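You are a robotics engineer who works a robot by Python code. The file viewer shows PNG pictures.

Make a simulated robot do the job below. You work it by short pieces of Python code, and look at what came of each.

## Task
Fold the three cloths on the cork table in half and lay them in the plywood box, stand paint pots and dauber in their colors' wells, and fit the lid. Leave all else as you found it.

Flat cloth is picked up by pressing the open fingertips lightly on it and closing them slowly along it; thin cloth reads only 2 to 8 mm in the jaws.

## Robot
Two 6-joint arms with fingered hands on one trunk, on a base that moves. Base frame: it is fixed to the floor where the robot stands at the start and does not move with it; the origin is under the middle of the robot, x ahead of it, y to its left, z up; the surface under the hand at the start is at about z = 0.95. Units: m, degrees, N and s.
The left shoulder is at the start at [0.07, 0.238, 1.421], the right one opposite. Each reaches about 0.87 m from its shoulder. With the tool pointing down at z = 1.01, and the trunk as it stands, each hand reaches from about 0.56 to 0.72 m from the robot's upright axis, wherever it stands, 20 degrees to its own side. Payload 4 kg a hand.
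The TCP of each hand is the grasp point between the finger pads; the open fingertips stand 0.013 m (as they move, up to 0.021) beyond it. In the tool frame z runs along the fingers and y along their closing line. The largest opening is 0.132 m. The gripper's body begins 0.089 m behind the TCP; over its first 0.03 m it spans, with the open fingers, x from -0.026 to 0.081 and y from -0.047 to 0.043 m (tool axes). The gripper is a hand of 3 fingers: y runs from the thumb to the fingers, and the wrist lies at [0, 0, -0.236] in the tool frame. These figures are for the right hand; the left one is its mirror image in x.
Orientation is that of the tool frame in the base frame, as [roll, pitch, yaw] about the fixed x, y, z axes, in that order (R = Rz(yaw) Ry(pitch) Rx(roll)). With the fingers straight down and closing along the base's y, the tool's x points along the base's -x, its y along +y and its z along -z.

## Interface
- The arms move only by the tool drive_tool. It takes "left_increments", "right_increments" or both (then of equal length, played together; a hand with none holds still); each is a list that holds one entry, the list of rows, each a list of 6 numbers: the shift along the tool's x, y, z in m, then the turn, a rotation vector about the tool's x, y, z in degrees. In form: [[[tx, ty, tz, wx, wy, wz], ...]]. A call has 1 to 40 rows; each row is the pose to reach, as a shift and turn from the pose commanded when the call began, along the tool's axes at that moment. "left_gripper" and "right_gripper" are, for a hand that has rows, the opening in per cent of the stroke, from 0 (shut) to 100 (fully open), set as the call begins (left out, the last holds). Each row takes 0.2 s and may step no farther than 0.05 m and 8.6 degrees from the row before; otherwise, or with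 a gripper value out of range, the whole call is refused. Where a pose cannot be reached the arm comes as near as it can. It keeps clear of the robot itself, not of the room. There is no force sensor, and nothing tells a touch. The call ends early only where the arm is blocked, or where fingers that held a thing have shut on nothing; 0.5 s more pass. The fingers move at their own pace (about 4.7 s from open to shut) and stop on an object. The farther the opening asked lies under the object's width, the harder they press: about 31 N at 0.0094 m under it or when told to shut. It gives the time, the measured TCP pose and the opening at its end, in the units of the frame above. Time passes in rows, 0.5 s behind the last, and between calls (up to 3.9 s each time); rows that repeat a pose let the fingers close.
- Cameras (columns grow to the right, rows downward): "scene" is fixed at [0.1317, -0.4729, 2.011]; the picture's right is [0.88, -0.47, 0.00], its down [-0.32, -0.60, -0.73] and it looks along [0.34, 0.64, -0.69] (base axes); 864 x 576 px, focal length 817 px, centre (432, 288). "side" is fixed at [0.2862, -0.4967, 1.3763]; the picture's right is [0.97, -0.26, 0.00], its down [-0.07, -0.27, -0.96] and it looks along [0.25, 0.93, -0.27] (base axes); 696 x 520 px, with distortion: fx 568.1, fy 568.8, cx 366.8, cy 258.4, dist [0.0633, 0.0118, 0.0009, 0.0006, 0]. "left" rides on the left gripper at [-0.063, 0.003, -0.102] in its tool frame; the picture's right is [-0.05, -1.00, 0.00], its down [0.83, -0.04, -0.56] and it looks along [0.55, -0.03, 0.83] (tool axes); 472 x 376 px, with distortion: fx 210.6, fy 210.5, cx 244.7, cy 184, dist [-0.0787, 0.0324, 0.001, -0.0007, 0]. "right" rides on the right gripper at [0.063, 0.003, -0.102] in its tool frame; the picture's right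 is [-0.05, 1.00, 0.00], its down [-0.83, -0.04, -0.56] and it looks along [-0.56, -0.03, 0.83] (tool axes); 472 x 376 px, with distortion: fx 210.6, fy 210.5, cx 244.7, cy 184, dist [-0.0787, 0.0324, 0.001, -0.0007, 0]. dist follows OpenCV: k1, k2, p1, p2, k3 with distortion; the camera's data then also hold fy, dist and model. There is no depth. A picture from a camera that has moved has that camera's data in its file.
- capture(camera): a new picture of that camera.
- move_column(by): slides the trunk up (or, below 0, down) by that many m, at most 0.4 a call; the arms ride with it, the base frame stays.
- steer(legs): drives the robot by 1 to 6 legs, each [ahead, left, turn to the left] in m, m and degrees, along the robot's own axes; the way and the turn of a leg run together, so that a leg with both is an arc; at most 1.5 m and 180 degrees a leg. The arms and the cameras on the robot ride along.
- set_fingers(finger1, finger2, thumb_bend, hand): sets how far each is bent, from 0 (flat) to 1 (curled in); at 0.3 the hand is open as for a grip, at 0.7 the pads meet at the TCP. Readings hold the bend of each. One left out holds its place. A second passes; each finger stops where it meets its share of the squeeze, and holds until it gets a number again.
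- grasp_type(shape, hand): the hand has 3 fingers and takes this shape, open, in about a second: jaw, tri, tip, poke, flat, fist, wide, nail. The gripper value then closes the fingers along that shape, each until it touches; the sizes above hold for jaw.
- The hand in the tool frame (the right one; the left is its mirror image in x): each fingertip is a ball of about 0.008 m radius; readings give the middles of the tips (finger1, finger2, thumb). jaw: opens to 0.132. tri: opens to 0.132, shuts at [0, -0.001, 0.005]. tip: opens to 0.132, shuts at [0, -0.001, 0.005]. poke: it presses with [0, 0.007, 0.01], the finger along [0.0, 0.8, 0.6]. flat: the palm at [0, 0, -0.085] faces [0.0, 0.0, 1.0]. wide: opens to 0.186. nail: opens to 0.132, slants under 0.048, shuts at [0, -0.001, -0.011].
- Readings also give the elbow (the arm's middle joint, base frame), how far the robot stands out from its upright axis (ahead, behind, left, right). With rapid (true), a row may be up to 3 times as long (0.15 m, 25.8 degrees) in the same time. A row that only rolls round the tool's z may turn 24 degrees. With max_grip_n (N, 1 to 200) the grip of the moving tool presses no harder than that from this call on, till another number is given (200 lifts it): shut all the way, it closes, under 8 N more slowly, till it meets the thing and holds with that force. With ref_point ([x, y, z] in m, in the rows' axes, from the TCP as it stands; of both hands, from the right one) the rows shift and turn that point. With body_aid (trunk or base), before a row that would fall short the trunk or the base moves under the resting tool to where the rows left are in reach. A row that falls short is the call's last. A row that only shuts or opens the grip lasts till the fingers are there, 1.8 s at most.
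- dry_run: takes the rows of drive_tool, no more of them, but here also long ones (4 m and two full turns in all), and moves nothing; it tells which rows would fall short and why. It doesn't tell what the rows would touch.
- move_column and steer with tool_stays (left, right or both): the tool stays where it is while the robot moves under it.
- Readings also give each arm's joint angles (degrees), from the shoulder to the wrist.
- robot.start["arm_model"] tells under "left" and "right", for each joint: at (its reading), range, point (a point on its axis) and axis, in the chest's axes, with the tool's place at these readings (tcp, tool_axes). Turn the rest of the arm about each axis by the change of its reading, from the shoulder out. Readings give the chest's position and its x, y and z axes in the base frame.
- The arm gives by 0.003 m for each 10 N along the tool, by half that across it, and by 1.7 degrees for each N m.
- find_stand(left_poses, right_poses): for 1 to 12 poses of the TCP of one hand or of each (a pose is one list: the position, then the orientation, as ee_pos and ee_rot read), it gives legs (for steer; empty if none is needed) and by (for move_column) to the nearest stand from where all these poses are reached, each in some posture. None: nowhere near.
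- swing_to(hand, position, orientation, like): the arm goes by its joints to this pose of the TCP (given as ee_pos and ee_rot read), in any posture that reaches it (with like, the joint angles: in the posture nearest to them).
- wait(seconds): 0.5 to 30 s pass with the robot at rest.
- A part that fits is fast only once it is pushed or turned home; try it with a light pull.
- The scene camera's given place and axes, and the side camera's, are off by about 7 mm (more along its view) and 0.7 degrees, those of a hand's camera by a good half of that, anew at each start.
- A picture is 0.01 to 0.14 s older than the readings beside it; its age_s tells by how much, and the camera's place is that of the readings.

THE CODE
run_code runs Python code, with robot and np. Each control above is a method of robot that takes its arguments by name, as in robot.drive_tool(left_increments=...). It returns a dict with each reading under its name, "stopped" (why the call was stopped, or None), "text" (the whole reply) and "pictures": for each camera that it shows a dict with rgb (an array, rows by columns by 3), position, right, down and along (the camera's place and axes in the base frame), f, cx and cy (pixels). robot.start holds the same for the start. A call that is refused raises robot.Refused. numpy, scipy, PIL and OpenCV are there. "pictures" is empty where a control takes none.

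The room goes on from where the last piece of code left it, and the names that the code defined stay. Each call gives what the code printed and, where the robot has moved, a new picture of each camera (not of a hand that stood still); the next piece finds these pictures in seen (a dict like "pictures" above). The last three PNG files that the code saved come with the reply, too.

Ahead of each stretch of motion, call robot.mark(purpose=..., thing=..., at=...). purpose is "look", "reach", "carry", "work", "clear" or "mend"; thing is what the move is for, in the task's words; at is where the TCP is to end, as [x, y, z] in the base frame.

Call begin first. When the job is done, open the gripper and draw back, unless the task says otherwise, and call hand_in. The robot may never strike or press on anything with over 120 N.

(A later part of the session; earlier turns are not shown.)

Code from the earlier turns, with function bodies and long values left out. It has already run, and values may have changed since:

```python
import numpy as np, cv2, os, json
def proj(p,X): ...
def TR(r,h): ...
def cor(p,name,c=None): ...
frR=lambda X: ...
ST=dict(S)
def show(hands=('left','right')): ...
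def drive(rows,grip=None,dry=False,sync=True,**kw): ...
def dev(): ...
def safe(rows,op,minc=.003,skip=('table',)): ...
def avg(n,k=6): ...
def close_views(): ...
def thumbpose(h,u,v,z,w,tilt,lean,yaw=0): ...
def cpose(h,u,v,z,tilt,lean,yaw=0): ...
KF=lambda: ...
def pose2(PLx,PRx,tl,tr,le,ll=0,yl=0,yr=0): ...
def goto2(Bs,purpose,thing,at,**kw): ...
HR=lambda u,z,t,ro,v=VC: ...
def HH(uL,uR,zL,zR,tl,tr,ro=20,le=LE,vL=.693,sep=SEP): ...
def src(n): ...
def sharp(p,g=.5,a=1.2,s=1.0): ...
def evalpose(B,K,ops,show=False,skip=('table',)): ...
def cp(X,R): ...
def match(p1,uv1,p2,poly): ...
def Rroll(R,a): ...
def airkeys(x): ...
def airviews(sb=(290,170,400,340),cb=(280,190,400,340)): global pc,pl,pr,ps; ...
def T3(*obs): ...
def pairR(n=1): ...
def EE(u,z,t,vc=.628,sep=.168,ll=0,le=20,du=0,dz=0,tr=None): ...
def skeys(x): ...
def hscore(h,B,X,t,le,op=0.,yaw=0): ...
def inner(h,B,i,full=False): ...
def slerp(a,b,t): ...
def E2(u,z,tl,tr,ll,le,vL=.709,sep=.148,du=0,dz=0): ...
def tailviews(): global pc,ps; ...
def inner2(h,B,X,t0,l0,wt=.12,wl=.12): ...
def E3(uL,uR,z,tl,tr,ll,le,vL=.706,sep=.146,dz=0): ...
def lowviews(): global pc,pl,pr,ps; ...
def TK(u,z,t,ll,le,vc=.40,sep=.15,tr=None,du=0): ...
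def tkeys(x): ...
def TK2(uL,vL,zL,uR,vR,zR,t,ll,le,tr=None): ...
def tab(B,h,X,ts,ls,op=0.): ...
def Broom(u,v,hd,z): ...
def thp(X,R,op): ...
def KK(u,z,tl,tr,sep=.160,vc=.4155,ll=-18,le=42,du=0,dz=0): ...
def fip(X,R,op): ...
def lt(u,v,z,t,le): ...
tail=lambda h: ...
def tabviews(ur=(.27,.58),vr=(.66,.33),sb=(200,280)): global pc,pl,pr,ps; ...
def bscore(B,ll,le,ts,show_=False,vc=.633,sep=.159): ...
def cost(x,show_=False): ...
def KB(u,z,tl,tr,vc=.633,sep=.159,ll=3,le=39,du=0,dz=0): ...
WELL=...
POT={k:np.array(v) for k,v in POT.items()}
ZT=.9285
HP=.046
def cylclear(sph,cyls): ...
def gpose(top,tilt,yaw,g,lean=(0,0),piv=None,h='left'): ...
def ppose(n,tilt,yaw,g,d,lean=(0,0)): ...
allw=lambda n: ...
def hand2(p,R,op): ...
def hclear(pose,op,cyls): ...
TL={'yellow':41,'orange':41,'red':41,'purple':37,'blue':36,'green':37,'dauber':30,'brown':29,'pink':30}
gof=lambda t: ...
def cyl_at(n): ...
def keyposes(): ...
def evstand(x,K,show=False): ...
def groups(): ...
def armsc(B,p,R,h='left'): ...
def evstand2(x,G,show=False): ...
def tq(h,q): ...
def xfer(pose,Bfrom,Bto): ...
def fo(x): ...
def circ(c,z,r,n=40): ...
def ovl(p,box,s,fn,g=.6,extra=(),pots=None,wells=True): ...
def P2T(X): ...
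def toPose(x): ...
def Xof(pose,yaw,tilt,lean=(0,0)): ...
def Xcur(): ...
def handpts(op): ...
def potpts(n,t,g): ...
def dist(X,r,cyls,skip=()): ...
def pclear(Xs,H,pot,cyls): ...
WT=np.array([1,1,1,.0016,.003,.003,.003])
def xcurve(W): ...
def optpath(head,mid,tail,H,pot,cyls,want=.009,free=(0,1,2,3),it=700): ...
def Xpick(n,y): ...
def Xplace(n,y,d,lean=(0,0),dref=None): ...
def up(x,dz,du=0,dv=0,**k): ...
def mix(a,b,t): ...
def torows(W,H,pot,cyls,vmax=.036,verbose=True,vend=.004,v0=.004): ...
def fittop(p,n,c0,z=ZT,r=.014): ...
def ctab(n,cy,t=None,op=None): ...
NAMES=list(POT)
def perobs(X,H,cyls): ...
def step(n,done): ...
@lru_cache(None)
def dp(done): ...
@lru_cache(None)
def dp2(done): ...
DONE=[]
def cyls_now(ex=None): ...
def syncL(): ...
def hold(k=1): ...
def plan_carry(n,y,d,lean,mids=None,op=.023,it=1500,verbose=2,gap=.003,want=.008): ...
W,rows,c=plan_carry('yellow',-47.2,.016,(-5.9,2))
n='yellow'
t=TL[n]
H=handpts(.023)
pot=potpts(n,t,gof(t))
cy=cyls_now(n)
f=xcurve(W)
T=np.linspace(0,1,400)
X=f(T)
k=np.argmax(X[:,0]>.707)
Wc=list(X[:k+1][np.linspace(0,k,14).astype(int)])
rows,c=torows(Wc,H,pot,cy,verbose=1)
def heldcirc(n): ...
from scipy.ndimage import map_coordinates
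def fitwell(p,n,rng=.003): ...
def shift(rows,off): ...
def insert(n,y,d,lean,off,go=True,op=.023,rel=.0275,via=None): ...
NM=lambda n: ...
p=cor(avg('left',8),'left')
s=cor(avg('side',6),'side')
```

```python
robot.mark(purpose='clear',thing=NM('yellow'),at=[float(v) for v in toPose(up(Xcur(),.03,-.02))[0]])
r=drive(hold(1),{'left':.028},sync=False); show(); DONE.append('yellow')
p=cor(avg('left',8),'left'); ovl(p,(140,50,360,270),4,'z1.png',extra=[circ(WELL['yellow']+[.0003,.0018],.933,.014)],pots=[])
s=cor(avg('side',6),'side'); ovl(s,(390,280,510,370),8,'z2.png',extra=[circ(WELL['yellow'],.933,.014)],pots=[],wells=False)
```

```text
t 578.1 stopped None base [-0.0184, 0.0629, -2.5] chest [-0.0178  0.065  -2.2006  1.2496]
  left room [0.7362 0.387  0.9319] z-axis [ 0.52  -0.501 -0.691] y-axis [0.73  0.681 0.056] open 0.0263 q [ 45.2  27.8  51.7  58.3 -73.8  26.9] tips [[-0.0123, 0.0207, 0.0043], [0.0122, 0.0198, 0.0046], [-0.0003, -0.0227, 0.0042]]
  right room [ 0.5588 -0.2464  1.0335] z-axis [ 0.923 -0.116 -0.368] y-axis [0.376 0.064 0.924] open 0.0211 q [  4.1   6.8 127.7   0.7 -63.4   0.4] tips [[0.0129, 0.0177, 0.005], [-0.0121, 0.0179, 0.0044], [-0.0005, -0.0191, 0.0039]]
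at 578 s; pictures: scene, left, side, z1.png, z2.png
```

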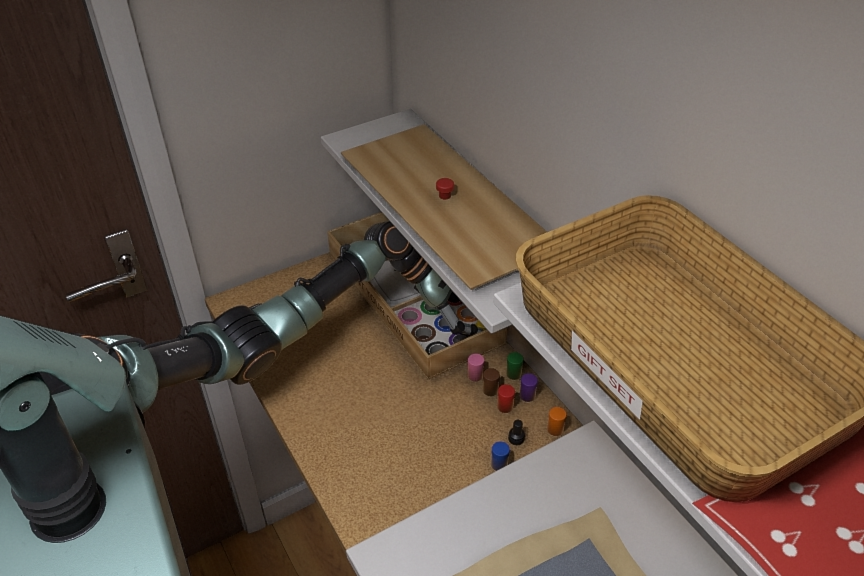

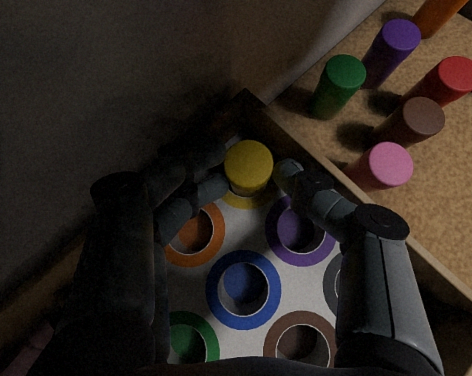

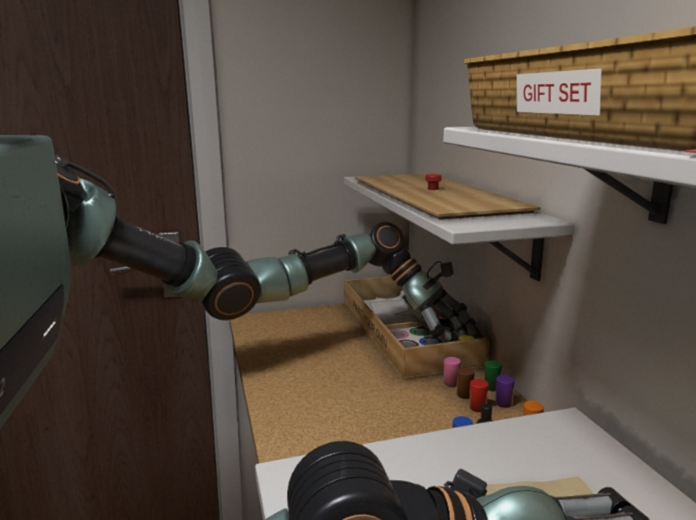

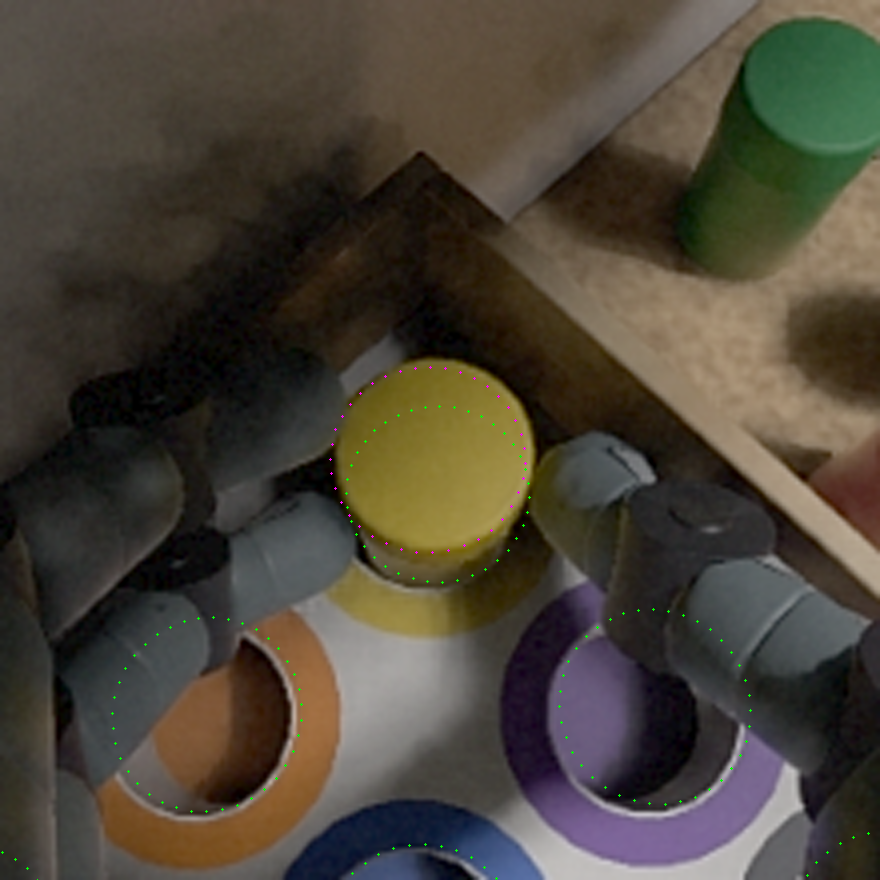

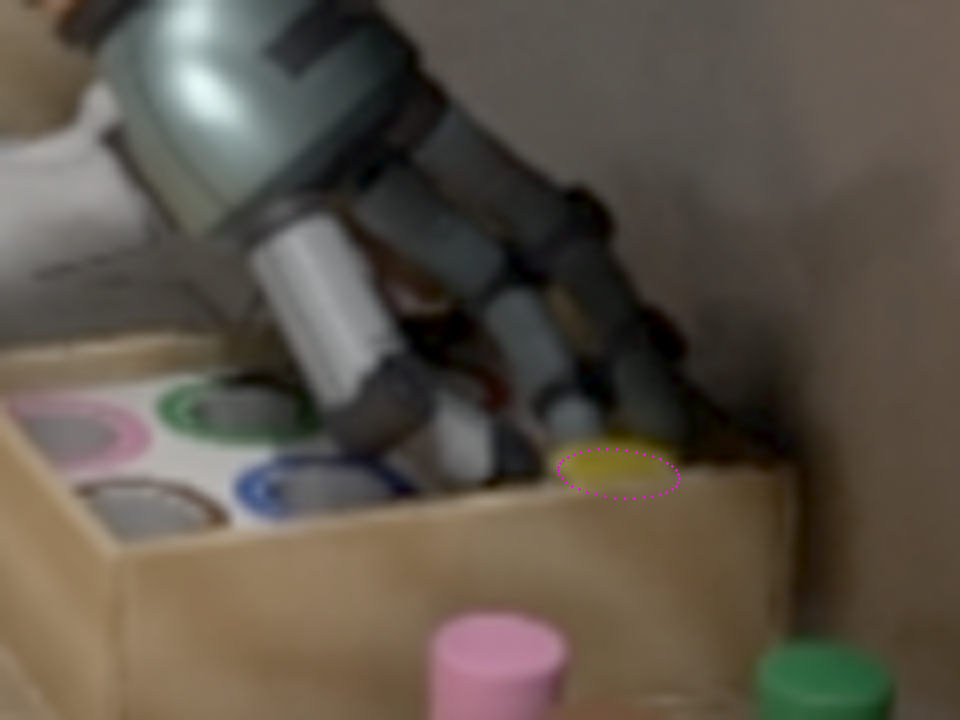

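```python
def plan_reach(n,y,prev,off,op0,op=.035,mids=None,it=1500,verbose=2,pre=(.026,-.006),head=None,want=.009):
    cy=cyls_now(); x0=Xcur(); x0[:2]-=off; xp=Xpick(n,y); a=np.radians(y); xa=up(xp,pre[0],pre[1]*np.cos(a),pre[1]*np.sin(a))
    H0=handpts(op0); H=handpts(op)
    # way out of the well
    b=np.radians(x0[3]); x1=up(x0,.012,-.001*np.cos(b),-.001*np.sin(b)); x2=up(x0,.034,-.012*np.cos(b),-.012*np.sin(b)) if head is None else head(x0)
    W1=optpath([x0],[x1],[x2],H0,None,cy,want=.006,it=200,free=(0,1,2))
    r1,c1=torows(W1,H0,None,cy,verbose=verbose,vend=.008)
    if mids is None:
        m1=mix(x2,xa,.35); m1[0]=min(m1[0],.68); m1[2]=.975; m2=mix(x2,xa,.72); m2[0]=min(m2[0],.70); m2[2]=.965; mids=[m1,m2]
    W2=optpath([x2],mids,[xa],H,None,cy,want=want,it=it); r2,c2=torows(W2,H,None,cy,verbose=verbose,v0=.008)
    k=len(r2['left']); r2={'left':[(p_+frR(np.r_[off*(1-(i+1)/k),0]),R_) for i,(p_,R_) in enumerate(r2['left'])]}
    return shift(r1,off),c1,r2,c2
syncL(); OFF=np.array([.0003,.0018])
print([ (y,round(float(pclear(Xpick('orange',y),handpts(.035),None,cyls_now('orange'))[0][0]),4)) for y in range(-40,-18,3)])
r1,c1,r2,c2=plan_reach('orange',-27,'yellow',OFF,.027,head=lambda x:up(x,.028,-.02,.008))
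print(safe({'left':r1['left']+r2['left']},.027,minc=-1,skip=()))
```

```text
[(-40, 0.007), (-37, 0.0072), (-34, 0.0077), (-31, 0.0086), (-28, 0.0099), (-25, 0.0115), (-22, 0.0091), (-19, 0.0065)]
5 rows; min -0.0 yellowW lagged -0.0 yellowW
    [0.733  0.3864 0.9362] [-47.   46.2  -2.3  -2.2] 0.0015 yellowW
    [0.7298 0.3877 0.9407] [-47.   46.2  -2.3  -2.2] 0.0024 yellowW
    [0.7263 0.3891 0.9456] [-47.   46.2  -2.3  -2.2] 0.0038 yellowW
    [0.7209 0.3912 0.9529] [-47.   46.2  -2.3  -2.2] 0.0088 yellowW
    [0.7159 0.3932 0.9599] [-47.   46.2  -2.3  -2.2] 0.0103 shelf
28 rows; min 0.0082 orange lagged 0.0084 bfront
    [0.7036 0.3912 0.9609] [-46.8  46.2  -2.3  -2.2] 0.0092 shelf
    [0.688  0.3887 0.9622] [-46.6  46.1  -2.3  -2.1] 0.0089 shelf
    [0.6712 0.3859 0.9636] [-46.4  46.1  -2.3  -2.1] 0.0099 bright
    [0.6539 0.3829 0.965 ] [-46.1  46.   -2.3  -2.1] 0.0101 bright
    [0.6361 0.3797 0.9665] [-45.8  46.   -2.2  -2.1] 0.0109 bright
    [0.6166 0.376  0.968 ] [-45.5  45.9  -2.2  -2.1] 0.0124 bfront
    [0.5975 0.3723 0.9695] [-45.2  45.9  -2.2  -2. ] 0.0092 bfront
    [0.5819 0.3691 0.9707] [-45.   45.8  -2.2  -2. ] 0.0097 bfront
    [0.5607 0.3646 0.9724] [-44.6  45.7  -2.1  -2. ] 0.0238 bfront
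    [0.5303 0.3576 0.9747] [-44.   45.6  -2.1  -1.9] 0.0509 bfront
    [0.4963 0.3489 0.9772] [-43.3  45.5  -2.   -1.9] 0.0765 table
    [0.4628 0.3389 0.9796] [-42.4  45.3  -1.9  -1.8] 0.0789 table
    [0.4299 0.3267 0.9818] [-41.4  45.1  -1.8  -1.7] 0.0811 table
    [0.3989 0.3104 0.9839] [-40.   44.8  -1.7  -1.6] 0.0831 table
    [0.38   0.2826 0.985 ] [-37.7  44.4  -1.5  -1.4] 0.0842 table
    [0.4058 0.2604 0.9821] [-35.9  44.   -1.3  -1.3] 0.0812 table
    [0.4378 0.2465 0.9785] [-34.7  43.8  -1.3  -1.2] 0.0775 table
    [0.4708 0.2349 0.9748] [-33.7  43.6  -1.2  -1.1] 0.0738 table
    [0.504  0.2242 0.9711] [-32.8  43.5  -1.1  -1. ] 0.07 table
    [0.5375 0.2142 0.9673] [-32.   43.3  -1.   -1. ] 0.0662 table
    [0.571  0.2044 0.9635] [-31.2  43.1  -1.   -0.9] 0.0515 blue
    [0.6046 0.1947 0.9597] [-30.4  42.9  -0.9  -0.8] 0.0269 blue
    [0.6362 0.1851 0.9561] [-29.6  42.7  -0.8  -0.7] 0.0197 blue
    [0.6623 0.1758 0.9531] [-28.9  42.4  -0.6  -0.6] 0.0148 dauber
    [0.6845 0.1669 0.9505] [-28.2  42.   -0.5  -0.4] 0.0171 red
    [0.7035 0.1592 0.9483] [-27.6  41.6  -0.3  -0.3] 0.0117 shelf
    [0.7162 0.154  0.9468] [-27.2  41.2  -0.1  -0.1] 0.0106 shelf
    [0.7229 0.1511 0.946 ] [-27.  41.  -0.  -0.] 0.0082 orange
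  NO IK left 15
DRY left hand would fall short: row 16, 17, 18, 19, 20, 21 (row 16: the arm can't take that pose from this posture; short by 0.021 m and 0.0 degrees; another posture of the arm reaches the last pose; with body_aid the robot looks for a place from which the rows are in reach)
left fingertips at the last pose, as now bent (base frame): [[0.735, 0.195, 0.951], [0.718, 0.202, 0.935], [0.708, 0.159, 0.943]]
False
at 578 s; pictures: scene, side
```

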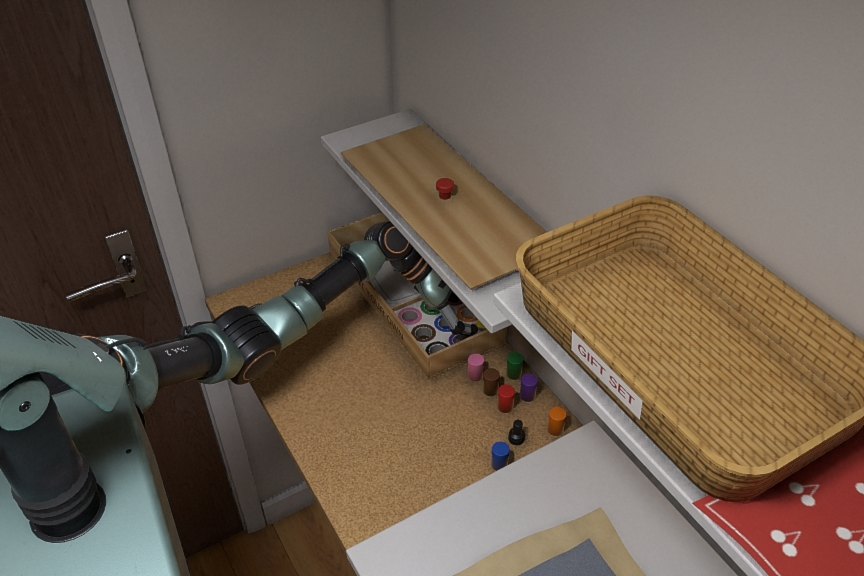

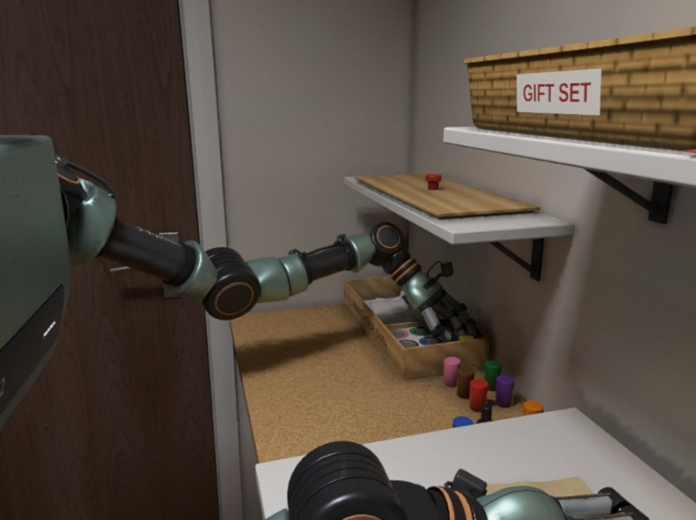

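```python
def optpath(head,mid,tail,H,pot,cyls,want=.009,free=(0,1,2,3),it=700,seed=0):
    mid=np.array(mid,float); T=np.linspace(0,1,56); free=list(free); sc=np.array([.01,.01,.01,6,3,3,3])[free]
    c0=pclear(np.array([head[0],tail[-1]]),H,pot,cyls)[0]
    def W(x):
        m=mid.copy(); m[:,free]+=x.reshape(len(m),-1)*sc; return list(head)+list(m)+list(tail)
    def cost(x):
        X=xcurve(W(x))(T); c,_=pclear(X,H,pot,cyls); dX=np.diff(X,axis=0)*WT; ds=np.linalg.norm(dX,axis=1); s=np.r_[0,np.cumsum(ds)]
        tg=np.minimum(want,np.minimum(c0[0]+.15*s,c0[1]+.15*(s[-1]-s))); t=dX/(ds[:,None]+1e-9); v=np.maximum(0,tg-c)
        return s[-1]+15*v.max()+4*v.sum()+.05*(np.diff(t,axis=0)**2).sum()+1e-4*(x@x)
    rng=np.random.default_rng(seed); N=len(mid)*len(free); m=np.zeros(N); C=np.eye(N)*.6**2; best=(cost(m),m); lam=20; w=np.log(6.5)-np.log(np.arange(1,7)); w/=w.sum()
    for g in range(it//lam):
        Z=rng.multivariate_normal(m,C,lam); f=np.array([cost(z) for z in Z]); o=f.argsort()[:6]
        if f[o[0]]<best[0]: best=(f[o[0]],Z[o[0]])
        D=Z[o]-m; C=.75*C+.25*(D.T*w)@D+1e-5*np.eye(N); m=m+w@D
    return W(best[1])
r1,c1,r2,c2=plan_reach('orange',-26,'yellow',OFF,.027,head=lambda x:up(x,.028,-.02,.008))
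print(safe({'left':r1['left']+r2['left']},.027,minc=-1,skip=()))
```

```text
4 rows; min -0.0 yellowW lagged -0.0 yellowW
    [0.7324 0.387  0.9371] [-47.   46.2  -2.3  -2.2] 0.002 yellowW
    [0.7284 0.3888 0.9429] [-47.   46.2  -2.3  -2.2] 0.0033 yellowW
    [0.7226 0.391  0.951 ] [-47.   46.2  -2.3  -2.2] 0.0074 yellowW
    [0.7159 0.3932 0.9599] [-47.   46.2  -2.3  -2.2] 0.0103 shelf
19 rows; min 0.0079 bright lagged 0.0079 bright
    [0.7132 0.3901 0.961 ] [-44.4  46.1  -2.3  -2.1] 0.0094 shelf
    [0.7099 0.386  0.9623] [-41.2  46.   -2.3  -2.1] 0.0082 bright
    [0.7069 0.3821 0.9634] [-38.2  45.9  -2.2  -2.1] 0.008 shelf
    [0.7038 0.3777 0.9646] [-35.1  45.8  -2.2  -2. ] 0.009 bright
    [0.7004 0.3726 0.9658] [-31.6  45.7  -2.1  -2. ] 0.0105 bright
    [0.6964 0.3658 0.9672] [-27.4  45.5  -2.   -1.9] 0.0142 bright
    [0.6912 0.3554 0.9688] [-21.8  45.3  -1.9  -1.8] 0.0205 bright
    [0.6868 0.3436 0.9702] [-16.8  45.   -1.8  -1.7] 0.0127 bright
    [0.6836 0.3308 0.9711] [-13.2  44.8  -1.7  -1.6] 0.009 bright
    [0.682  0.3139 0.9715] [-11.3  44.4  -1.5  -1.4] 0.0124 bright
    [0.684  0.2894 0.9698] [-12.3  43.9  -1.3  -1.2] 0.0221 pink
    [0.6897 0.2601 0.9651] [-15.1  43.4  -1.1  -1. ] 0.0174 brown
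    [0.6955 0.2365 0.9606] [-17.8  42.9  -0.9  -0.8] 0.0135 brown
    [0.7009 0.2162 0.9568] [-19.9  42.5  -0.7  -0.6] 0.0109 red
    [0.7053 0.2    0.9542] [-21.4  42.2  -0.5  -0.5] 0.0097 purple
    [0.71   0.1847 0.9517] [-22.8  41.8  -0.4  -0.3] 0.0093 shelf
    [0.7152 0.1698 0.9492] [-24.2  41.5  -0.2  -0.2] 0.0091 shelf
    [0.7201 0.1574 0.9471] [-25.4  41.2  -0.1  -0.1] 0.0101 shelf
    [0.7228 0.151  0.946 ] [-26.  41.   0.  -0.] 0.0082 orange
  rows 23 {'left': [(0.0039, 'bback', 'tip', 0), (10.7, 22, array([ 37.,  -5.,  78.,   9., -77.,  71.]))]} between (0.3345, 'palm', 'cam', 22)
True
at 578 s; pictures: scene, side
```

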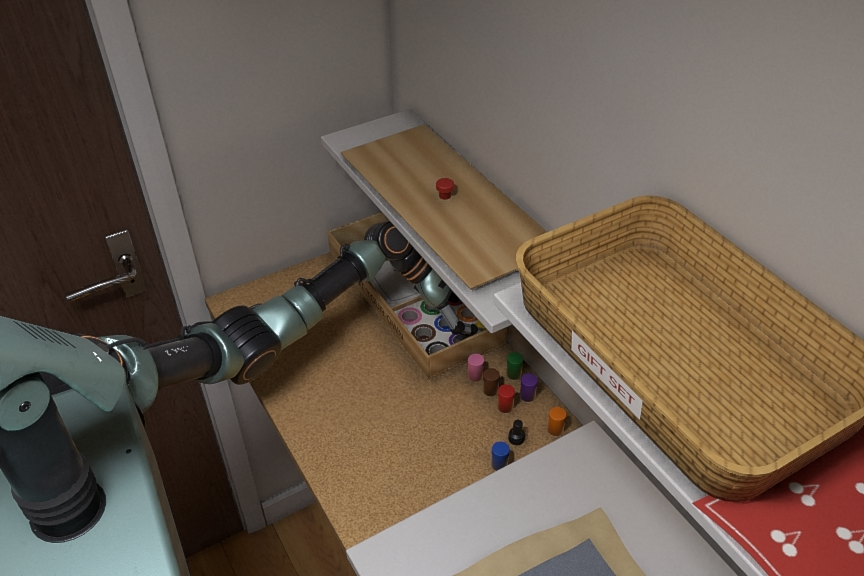

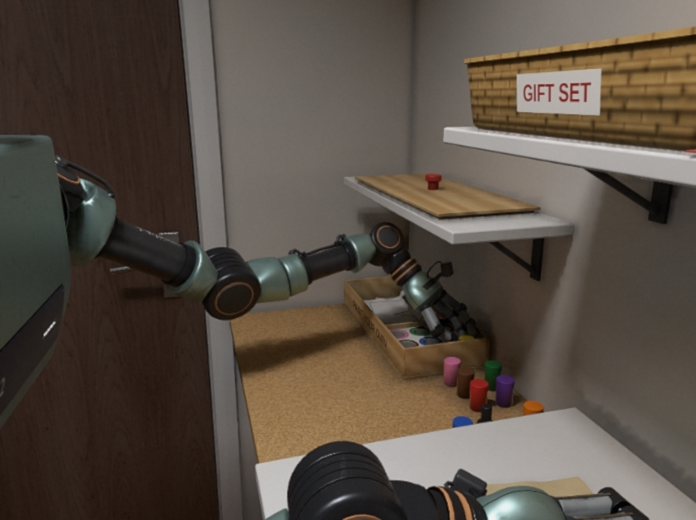

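```python
def plan_reach(n,y,off,op0,op=.035,mids=None,it=1400,verbose=2,pre=(.026,-.008),head=None,want=.013,free=(0,1,2,4)):
    cy=cyls_now(); x0=Xcur(); x0[:2]-=off; xp=Xpick(n,y); a=np.radians(y); xa=up(xp,pre[0],pre[1]*np.cos(a),pre[1]*np.sin(a))
    H0=handpts(op0); H=handpts(op)
    b=np.radians(x0[3]); x2=up(x0,.034,-.012*np.cos(b),-.012*np.sin(b)) if head is None else head(x0); x1=mix(x0,x2,.35); x1[:2]=mix(x0,x2,.15)[:2]
    W1=optpath([x0],[x1],[x2],H0,None,cy,want=.006,it=200,free=(0,1,2))
    r1,c1=torows(W1,H0,None,cy,verbose=verbose,vend=.008)
    if mids is None:
        m1=mix(x2,xa,.35); m1[0]=min(m1[0],.68); m1[2]=.975; m2=mix(x2,xa,.72); m2[0]=min(m2[0],.70); m2[2]=.965; mids=[m1,m2]
    W2=optpath([x2],mids,[xa],H,None,cy,want=want,it=it,free=free); r2,c2=torows(W2,H,None,cy,verbose=verbose,v0=.008)
    k=len(r2['left']); r2={'left':[(p_+frR(np.r_[off*(1-(i+1)/k),0]),R_) for i,(p_,R_) in enumerate(r2['left'])]}
    return shift(r1,off),c1,r2,c2
def look(n,box=(60,20,420,300),s=3):
    p=cor(avg('left',8),'left'); rem=[m for m in NAMES if m not in DONE]
    for m in rem:
        uv=proj(p,frR(np.r_[POT[m],ZT])[None])[0]
        if 15<uv[0]<457 and 15<uv[1]<360:
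            c,sc=fittop(p,m,POT[m],r=.014 if m!='dauber' else .007); print('  ',m,((c-POT[m])*1000).round(1),sc)
    ovl(p,box,s,'z1.png',pots=rem); return p
def go_reach(n,y,prev,r1,r2,op=.035):
    robot.mark(purpose='clear',thing=NM(prev),at=[float(v) for v in r1['left'][-1][0]])
    r=drive(r1,sync=False)
    if r['stopped']: return
    robot.mark(purpose='reach',thing=NM(n),at=[float(v) for v in toPose(Xpick(n,y))[0]])
    r=drive(r2,{'left':op},sync=False); dev(); return look(n)
r1,c1,r2,c2=plan_reach('orange',-26,OFF,.027,head=lambda x:up(x,.03,-.022,.008,tilt=x[4]+1.5))
ok=safe({'left':r1['left']+r2['left']},.027,minc=.002,skip=())
if ok and c2>.007 and len(r2['left'])<22: p=go_reach('orange',-26,'yellow',r1,r2)
```

```text
5 rows; min -0.0 yellowW lagged -0.0 yellowW
    [0.7335 0.3865 0.9368] [-47.   46.4  -2.3  -2.2] 0.0017 yellowW
    [0.7305 0.3879 0.9418] [-47.   46.7  -2.3  -2.2] 0.0025 yellowW
    [0.7268 0.3893 0.9472] [-47.   46.9  -2.3  -2.2] 0.004 yellowW
    [0.7202 0.3914 0.9551] [-47.   47.3  -2.3  -2.2] 0.0101 yellowW
    [0.7139 0.3932 0.9619] [-47.   47.7  -2.3  -2.2] 0.0126 shelf
12 rows; min 0.0092 orange lagged 0.0097 orange
    [0.7131 0.3876 0.9663] [-45.3  49.5  -2.1  -2. ] 0.0132 bright
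    [0.7118 0.373  0.9735] [-42.3  52.4  -1.8  -1.7] 0.0165 shelf
    [0.7112 0.347  0.9765] [-38.9  53.7  -1.4  -1.3] 0.0171 bright
    [0.7112 0.3249 0.9757] [-37.3  53.4  -1.3  -1.2] 0.0133 bright
    [0.7112 0.2997 0.9743] [-36.   52.9  -1.1  -1. ] 0.0208 shelf
    [0.7113 0.2683 0.972 ] [-34.4  52.1  -0.9  -0.9] 0.0207 shelf
    [0.7115 0.2371 0.969 ] [-32.9  51.   -0.8  -0.7] 0.0202 shelf
    [0.712  0.2088 0.9651] [-30.9  49.4  -0.5  -0.5] 0.0167 purple
    [0.7142 0.1869 0.9597] [-29.2  47.1  -0.4  -0.3] 0.0131 purple
    [0.7171 0.1693 0.9537] [-27.7  44.4  -0.2  -0.2] 0.0126 shelf
    [0.7196 0.1577 0.9488] [-26.6  42.2  -0.1  -0.1] 0.0112 shelf
    [0.721  0.1519 0.946 ] [-26.  41.  -0.   0.] 0.0092 orange
  rows 17 {'left': [(0.0028, 'bback', 'tip', 0), (10.7, 16, array([ 37.,  -5.,  79.,   9., -77.,  71.]))]} between (0.3344, 'palm', 'cam', 16)
   left meas-cmd mm [-0.5 -0.6  0.9] deg [-0.2 -0.2  0.1] tips [[0.7434, 0.1695, 0.9509], [0.7274, 0.1776, 0.9348], [0.7112, 0.126, 0.944]]
   right meas-cmd mm [0.1 1.3 0.3] deg [-0.  -0.   0.1] tips [[0.5711, -0.2339, 1.0464], [0.5685, -0.2586, 1.0494], [0.5551, -0.2494, 1.0142]]
   pink [ 2.5 -2. ] 0.47
   green [ 1.  -1.5] 0.81
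   brown [1.5 4. ] 0.46
   red [ 2.5 -4. ] 0.63
   purple [-4.  1.] 0.58
   blue [ 1.  -0.5] 0.82
   orange [ 0.5 -1. ] 0.98
   dauber [0.5 0.5] 1.09
at 582 s; pictures: scene, left, side, z1.png
```

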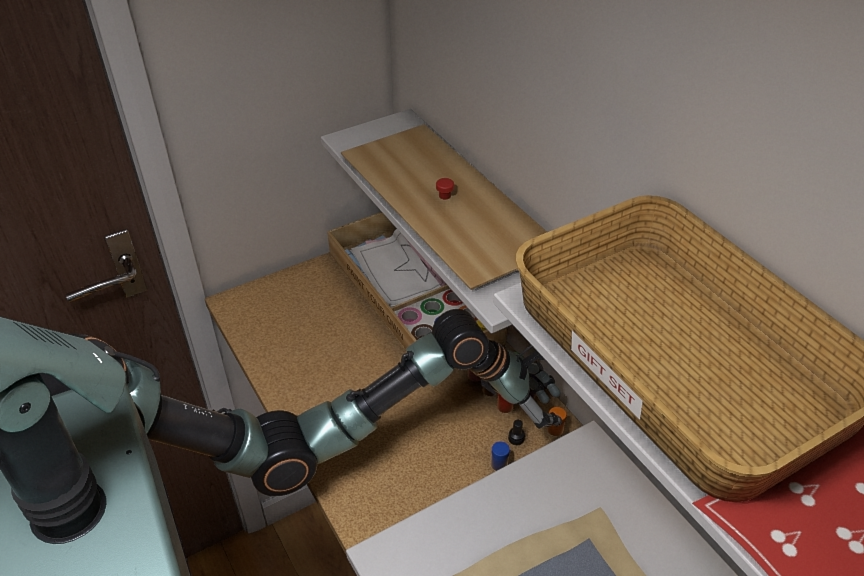

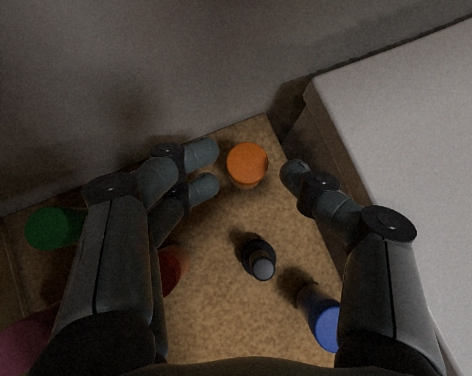

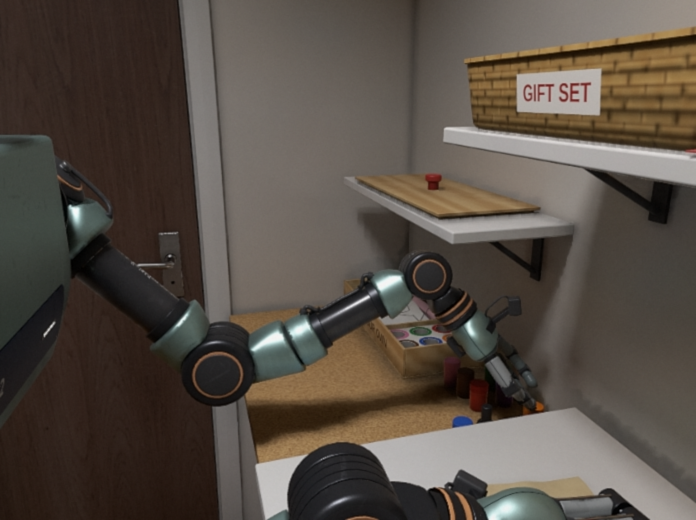

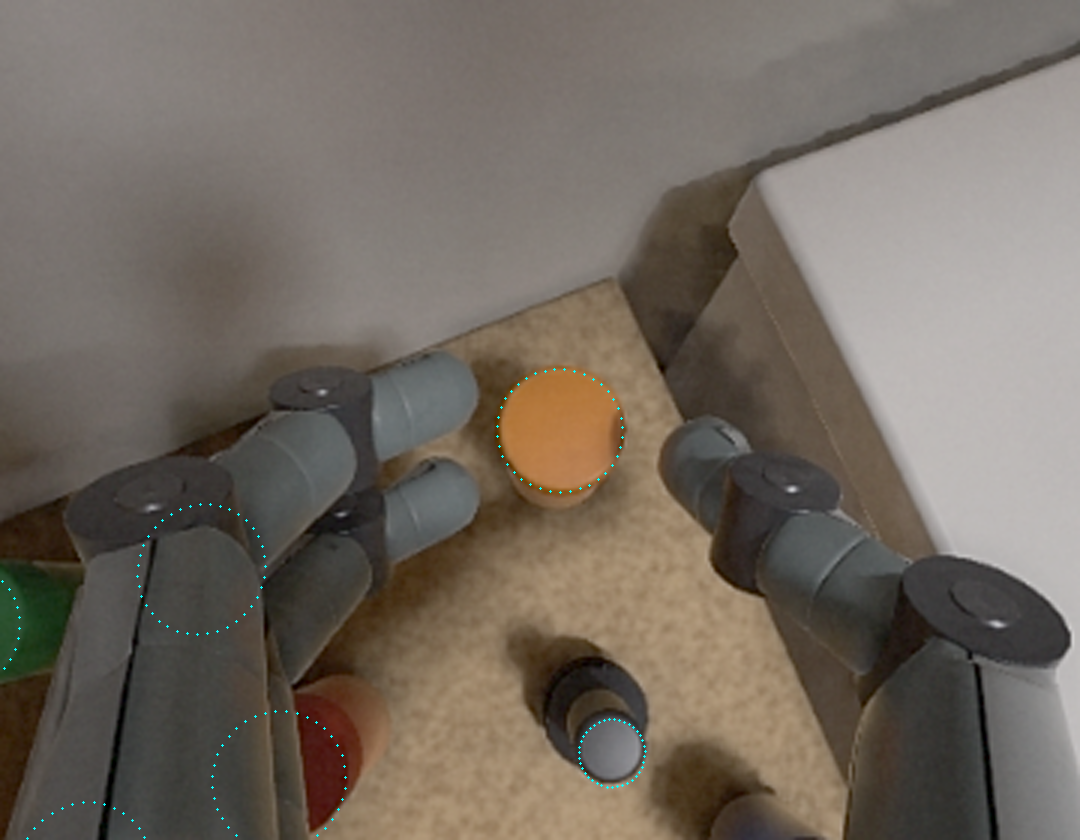

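```python
def grab(n,y,off,op=.035,force=10):
    syncL(); x0=Xcur(); x0[:2]-=off; xp=Xpick(n,y); H=handpts(op); xm=mix(x0,xp,.5); xm[:2]=mix(x0,xp,.65)[:2]
    rows,c=torows([x0,xm,xp],H,None,cyls_now(),verbose=1,vend=.003); rows=shift(rows,off)
    if c>.0015 and safe(rows,op,minc=-.001,skip=()):
        robot.mark(purpose='reach',thing=NM(n),at=[float(v) for v in rows['left'][-1][0]])
        r=drive(rows,sync=False)
        if r['stopped']: return
        r=drive(hold(1),{'left':0},sync=False,max_grip_n=force); dev(); print('opening',ST['left_opening'])
        p=cor(avg('left',6),'left'); ovl(p,(160,90,340,250),4,'z1.png',extra=heldcirc(n),pots=[]); syncL(); return True
if grab('orange',-26,np.array([.0005,-.0008])):
    W,rows,c=plan_carry('orange',-24,.016,(0,0),gap=.006,want=.01); print(safe(rows,.023,minc=-1,skip=()))
```

```text
4 rows; min 0.0042 orange lagged 0.0042 orange
  rows 4 {'left': [(0.012, 'white', 'finger', 3), (10.6, 3, array([ 37.,  -5.,  74.,   9., -72.,  71.]))]} between (0.3325, 'wrist', 'cam', 3)
   left meas-cmd mm [-0.   0.6 -0.5] deg [0.  0.2 0.1] tips [[0.749, 0.1601, 0.9236], [0.7316, 0.1687, 0.9076], [0.7226, 0.1291, 0.9163]]
   right meas-cmd mm [0.1 1.3 0.3] deg [-0.  -0.   0.1] tips [[0.5711, -0.2339, 1.0464], [0.5685, -0.2586, 1.0494], [0.5551, -0.2494, 1.0142]]
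opening 0.0231
28 rows; min 0.002 shelf lagged 0.002 shelf
    [0.7286 0.1481 0.9282] [-25.8  40.8   0.    0.1] 0.0164 white
    [0.7193 0.1509 0.9393] [-22.2  40.8   0.    0.1] 0.017 shelf
    [0.708  0.1551 0.9481] [-17.7  40.8   0.    0.1] 0.0108 shelf
    [0.6989 0.1597 0.9553] [-14.   40.8   0.    0.1] 0.0101 shelf
    [0.6916 0.1699 0.9645] [-10.6  40.8   0.    0.1] 0.0104 shelf
    [0.6887 0.1866 0.9704] [-9.  40.8  0.   0.1] 0.0103 shelf
    [0.6868 0.2037 0.9747] [-8.  40.8  0.   0.1] 0.009 pot:red
    [0.6853 0.2211 0.9784] [-7.2 40.8  0.   0.1] 0.011 shelf
    [0.684  0.2403 0.9818] [-6.5 40.8  0.   0.1] 0.0117 shelf
    [0.6828 0.2607 0.9851] [-5.8 40.8  0.   0.1] 0.0125 shelf
    [0.6817 0.2823 0.9881] [-5.2 40.8  0.   0.1] 0.0134 shelf
    [0.6807 0.3054 0.991 ] [-4.6 40.8  0.   0.1] 0.0144 shelf
    [0.6799 0.33   0.9934] [-3.9 40.9  0.   0. ] 0.0154 shelf
    [0.6794 0.3534 0.9949] [-3.3 40.9  0.   0. ] 0.0143 pot:bright
    [0.6796 0.3757 0.991 ] [-2.7 40.9  0.   0. ] 0.0127 pot:bright
    [0.681  0.397  0.9763] [-2.  40.9  0.   0. ] 0.0185 shelf
    [0.6852 0.417  0.9617] [-2.1 41.   0.   0. ] 0.0134 pot:plate
    [0.6958 0.4253 0.9582] [-6.1 41.   0.   0. ] 0.0098 pot:plate
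    [0.7039 0.4288 0.9567] [-9.4 41.   0.   0. ] 0.0083 pot:plate
    [0.7103 0.4309 0.9558] [-12.1  41.    0.    0. ] 0.0054 shelf
    [0.7148 0.4321 0.9554] [-14.1  41.    0.    0. ] 0.0035 shelf
    [0.7184 0.4329 0.9551] [-15.6  41.    0.    0. ] 0.0025 shelf
    [0.7217 0.4336 0.9548] [-17.  41.   0.   0.] 0.002 shelf
    [0.725  0.4341 0.9546] [-18.4  41.    0.    0. ] 0.0021 shelf
    [0.7283 0.4346 0.9545] [-19.9  41.    0.    0. ] 0.0022 shelf
    [0.7316 0.435  0.9544] [-21.3  41.    0.    0. ] 0.0023 shelf
    [0.7349 0.4353 0.9543] [-22.7  41.    0.    0. ] 0.0024 shelf
    [0.7379 0.4355 0.9543] [-24.  41.   0.  -0.] 0.0024 shelf
  rows 28 {'left': [(0.0049, 'shelf', 'wrist', 27), (4.4, 4, array([ 32., -10.,  91.,  -6., -82.,  85.]))]} between (0.3093, 'wrist', 'cam', 3)
True
at 585 s; pictures: scene, left, side, z1.png
```

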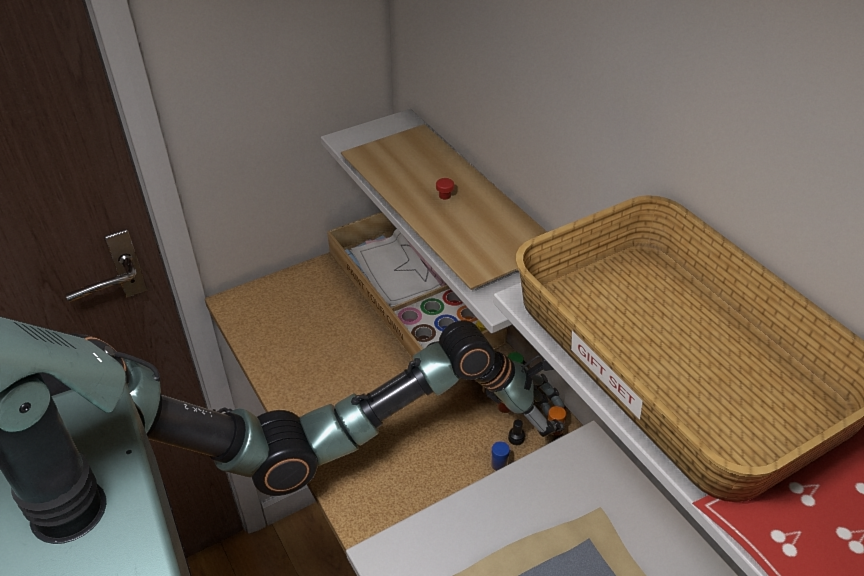

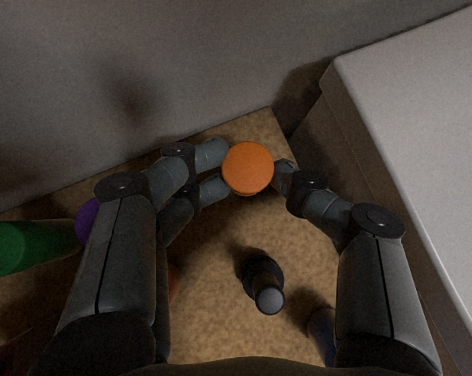

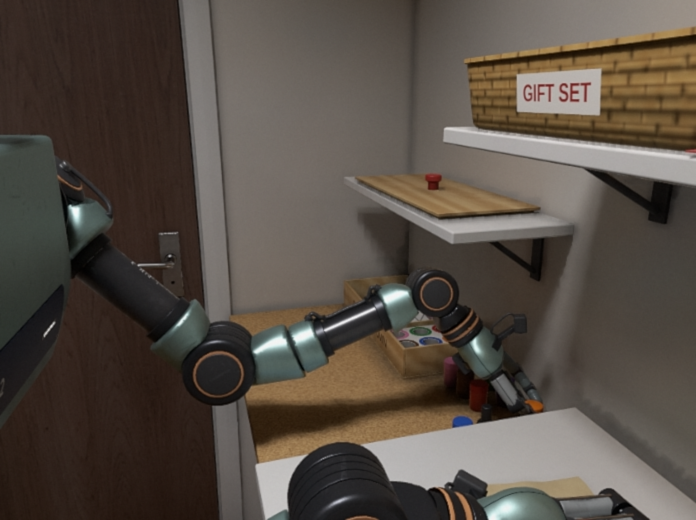

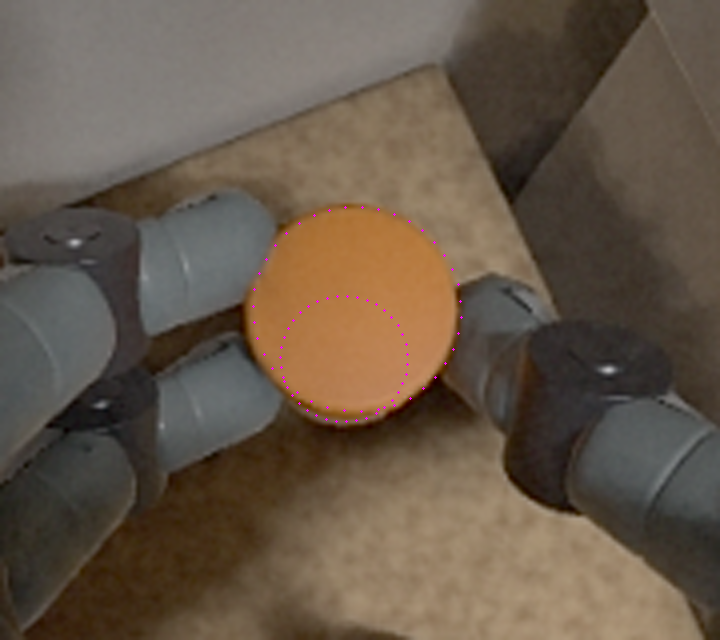

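```python
def plan_carry(n,y,d,lean,mids=None,op=.023,it=2000,verbose=2,gap=.006,want=.011,free=(0,1,2,4),back=(0,0),off=(0,0)):
    t=TL[n]; H=handpts(op); pot=potpts(n,t,gof(t)); cy=cyls_now(n); x0=Xcur(); x0[:2]-=off; xe=Xplace(n,y,-gap,lean,.002); xe[:2]+=back
    zc=.9445+.008+HP-gof(t)+.0045*np.cos(np.radians(t))
    if mids is None:
        uc=min(x0[0],.69); uw=min(xe[0],.69)
        m1=mix(x0,xe,.15); m1[:3]=[uc,x0[1]+.15*(.345-x0[1]),zc-.025]
        m2=mix(x0,xe,.55); m2[:3]=[min(uc,uw),.345,zc]
        m3=mix(x0,xe,.82); m3[:3]=[uw,max(.385,xe[1]-.02),zc-.015]
        mids=[m1,m2,m3]
    W=optpath([x0,up(x0,.008)],mids,[xe],H,pot,cy,want=want,it=it,free=free)
    rows,c=torows(W,H,pot,cy,verbose=verbose); k=len(rows['left'])
    rows={'left':[(p_+frR(np.r_[np.array(off)*(1-(i+1)/k),0]),R_) for i,(p_,R_) in enumerate(rows['left'])]}
    return W,rows,c
W,rows,c=plan_carry('orange',-24,.016,(-5,1.5),back=(-.008,-.002)); print(safe(rows,.023,minc=-1,skip=()))
```

```text
18 rows; min 0.0049 pot:plate lagged 0.0052 pot:plate
    [0.7286 0.1481 0.928 ] [-25.9  40.8   0.    0.1] 0.0163 white
    [0.7235 0.1568 0.9425] [-25.8  42.4  -0.1   0.1] 0.0183 shelf
    [0.7155 0.1726 0.9571] [-25.7  44.9  -0.4   0.2] 0.0124 shelf
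    [0.7096 0.1887 0.9675] [-25.6  46.5  -0.6   0.3] 0.0117 shelf
    [0.7064 0.2067 0.9739] [-25.5  47.1  -0.9   0.3] 0.0111 shelf
    [0.7043 0.225  0.9781] [-25.4  47.3  -1.1   0.4] 0.011 shelf
    [0.7027 0.2437 0.9816] [-25.4  47.5  -1.3   0.4] 0.0114 shelf
    [0.7012 0.2632 0.9847] [-25.3  47.7  -1.5   0.5] 0.012 shelf
    [0.6999 0.2839 0.9875] [-25.2  47.8  -1.8   0.6] 0.0129 shelf
    [0.6988 0.3061 0.9899] [-25.1  48.   -2.    0.7] 0.014 shelf
    [0.6978 0.33   0.9919] [-25.   48.1  -2.4   0.7] 0.0154 shelf
    [0.6974 0.3506 0.9929] [-24.9  48.1  -2.7   0.8] 0.0113 pot:bright
    [0.6983 0.3697 0.9912] [-24.7  47.8  -3.1   1. ] 0.0109 pot:bright
    [0.7021 0.3893 0.985 ] [-24.5  46.5  -3.6   1.1] 0.0156 shelf
    [0.7078 0.4077 0.976 ] [-24.3  44.7  -4.1   1.2] 0.011 pot:yellowW
    [0.7151 0.4224 0.9666] [-24.2  43.   -4.5   1.4] 0.0134 shelf
    [0.722  0.431  0.9585] [-24.1  41.7  -4.8   1.5] 0.0095 pot:plate
    [0.726  0.4346 0.9539] [-24.   41.   -5.    1.5] 0.0049 pot:plate
  rows 18 {'left': [(0.0163, 'white', 'finger', 0), (10.8, 0, array([ 37.,  -5.,  75.,   9., -74.,  71.]))]} between (0.3339, 'wrist', 'cam', 0)
True
at 585 s; pictures: scene, side
```

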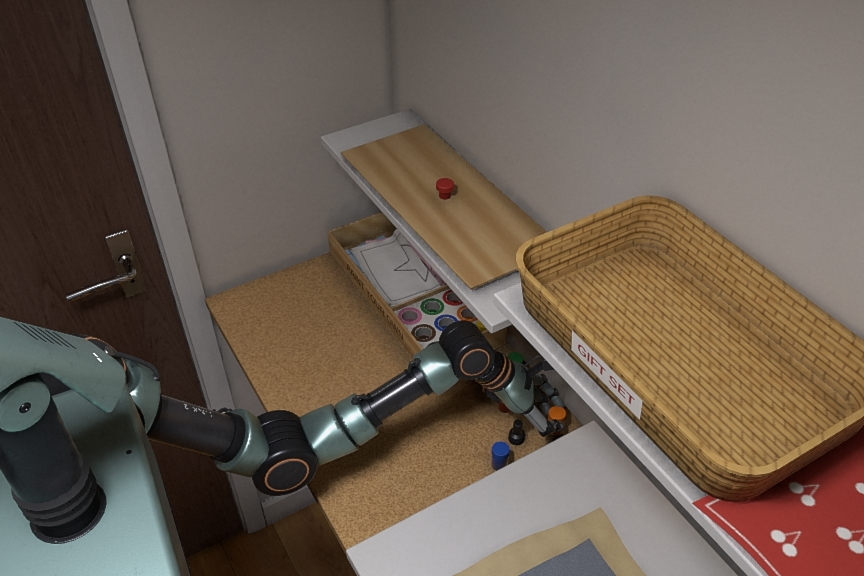

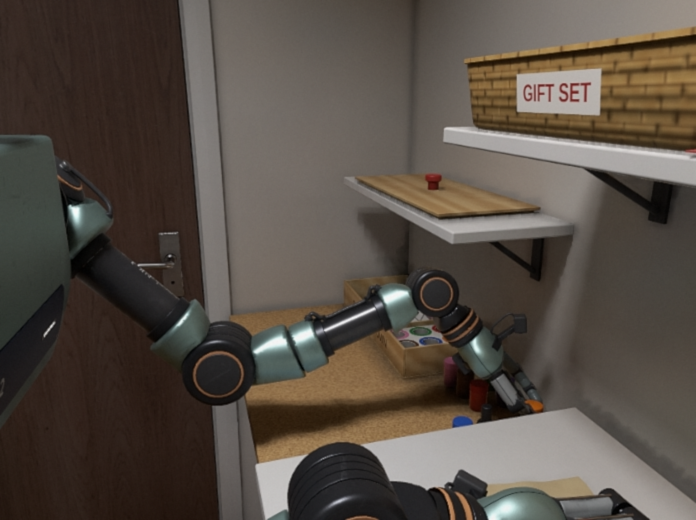

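```python
def go_carry(n,rows,y,d):
    robot.mark(purpose='carry',thing=NM(n),at=[float(v) for v in toPose(Xplace(n,y,d))[0]])
    r=drive(rows,sync=False); dev(); print('opening',ST['left_opening'])
    p=cor(avg('left',8),'left'); o=[]
    for m in WELL:
        uv=proj(p,frR(np.r_[WELL[m],.9108])[None])[0]
        if m!=n and 20<uv[0]<452 and 20<uv[1]<345:
            f=fitwell(p,m); print('  ',m,float(f[0]),float(f[1]),f[2:]); 
            if f[3]>1.0: o.append(f[:2])
    ovl(p,(130,70,370,330),3.5,'z1.png',extra=heldcirc(n),pots=[]); return p,(np.mean(o,0)/1000 if o else None)
p,off=go_carry('orange',rows,-24,.016); print(off)
```

```text
left meas-cmd mm [ 1.5 -0.1  0.5] deg [-0.1 -0.3 -0.4] tips [[0.7471, 0.4471, 0.9601], [0.7303, 0.4528, 0.943], [0.7223, 0.4153, 0.9513]]
   right meas-cmd mm [0.2 2.3 0.5] deg [-0.1  0.   0.1] tips [[0.5712, -0.2329, 1.0466], [0.5687, -0.2576, 1.0496], [0.5553, -0.2484, 1.0144]]
opening 0.0229
   pink 0.5 1.0 (0.0235, 0.61)
   green 0.5 0.5 (0.023, 1.38)
   red -2.0 3.0 (0.022, 0.33)
   brown 0.0 1.0 (0.0235, 1.35)
   blue 0.5 1.0 (0.0235, 1.32)
   dauber 0.5 1.5 (0.0235, 0.87)
   purple -1.0 1.0 (0.023, 0.65)
   yellow 0.5 2.0 (0.0235, 0.42)
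[0.0003 0.0008]
at 589 s; pictures: scene, left, side, z1.png
```

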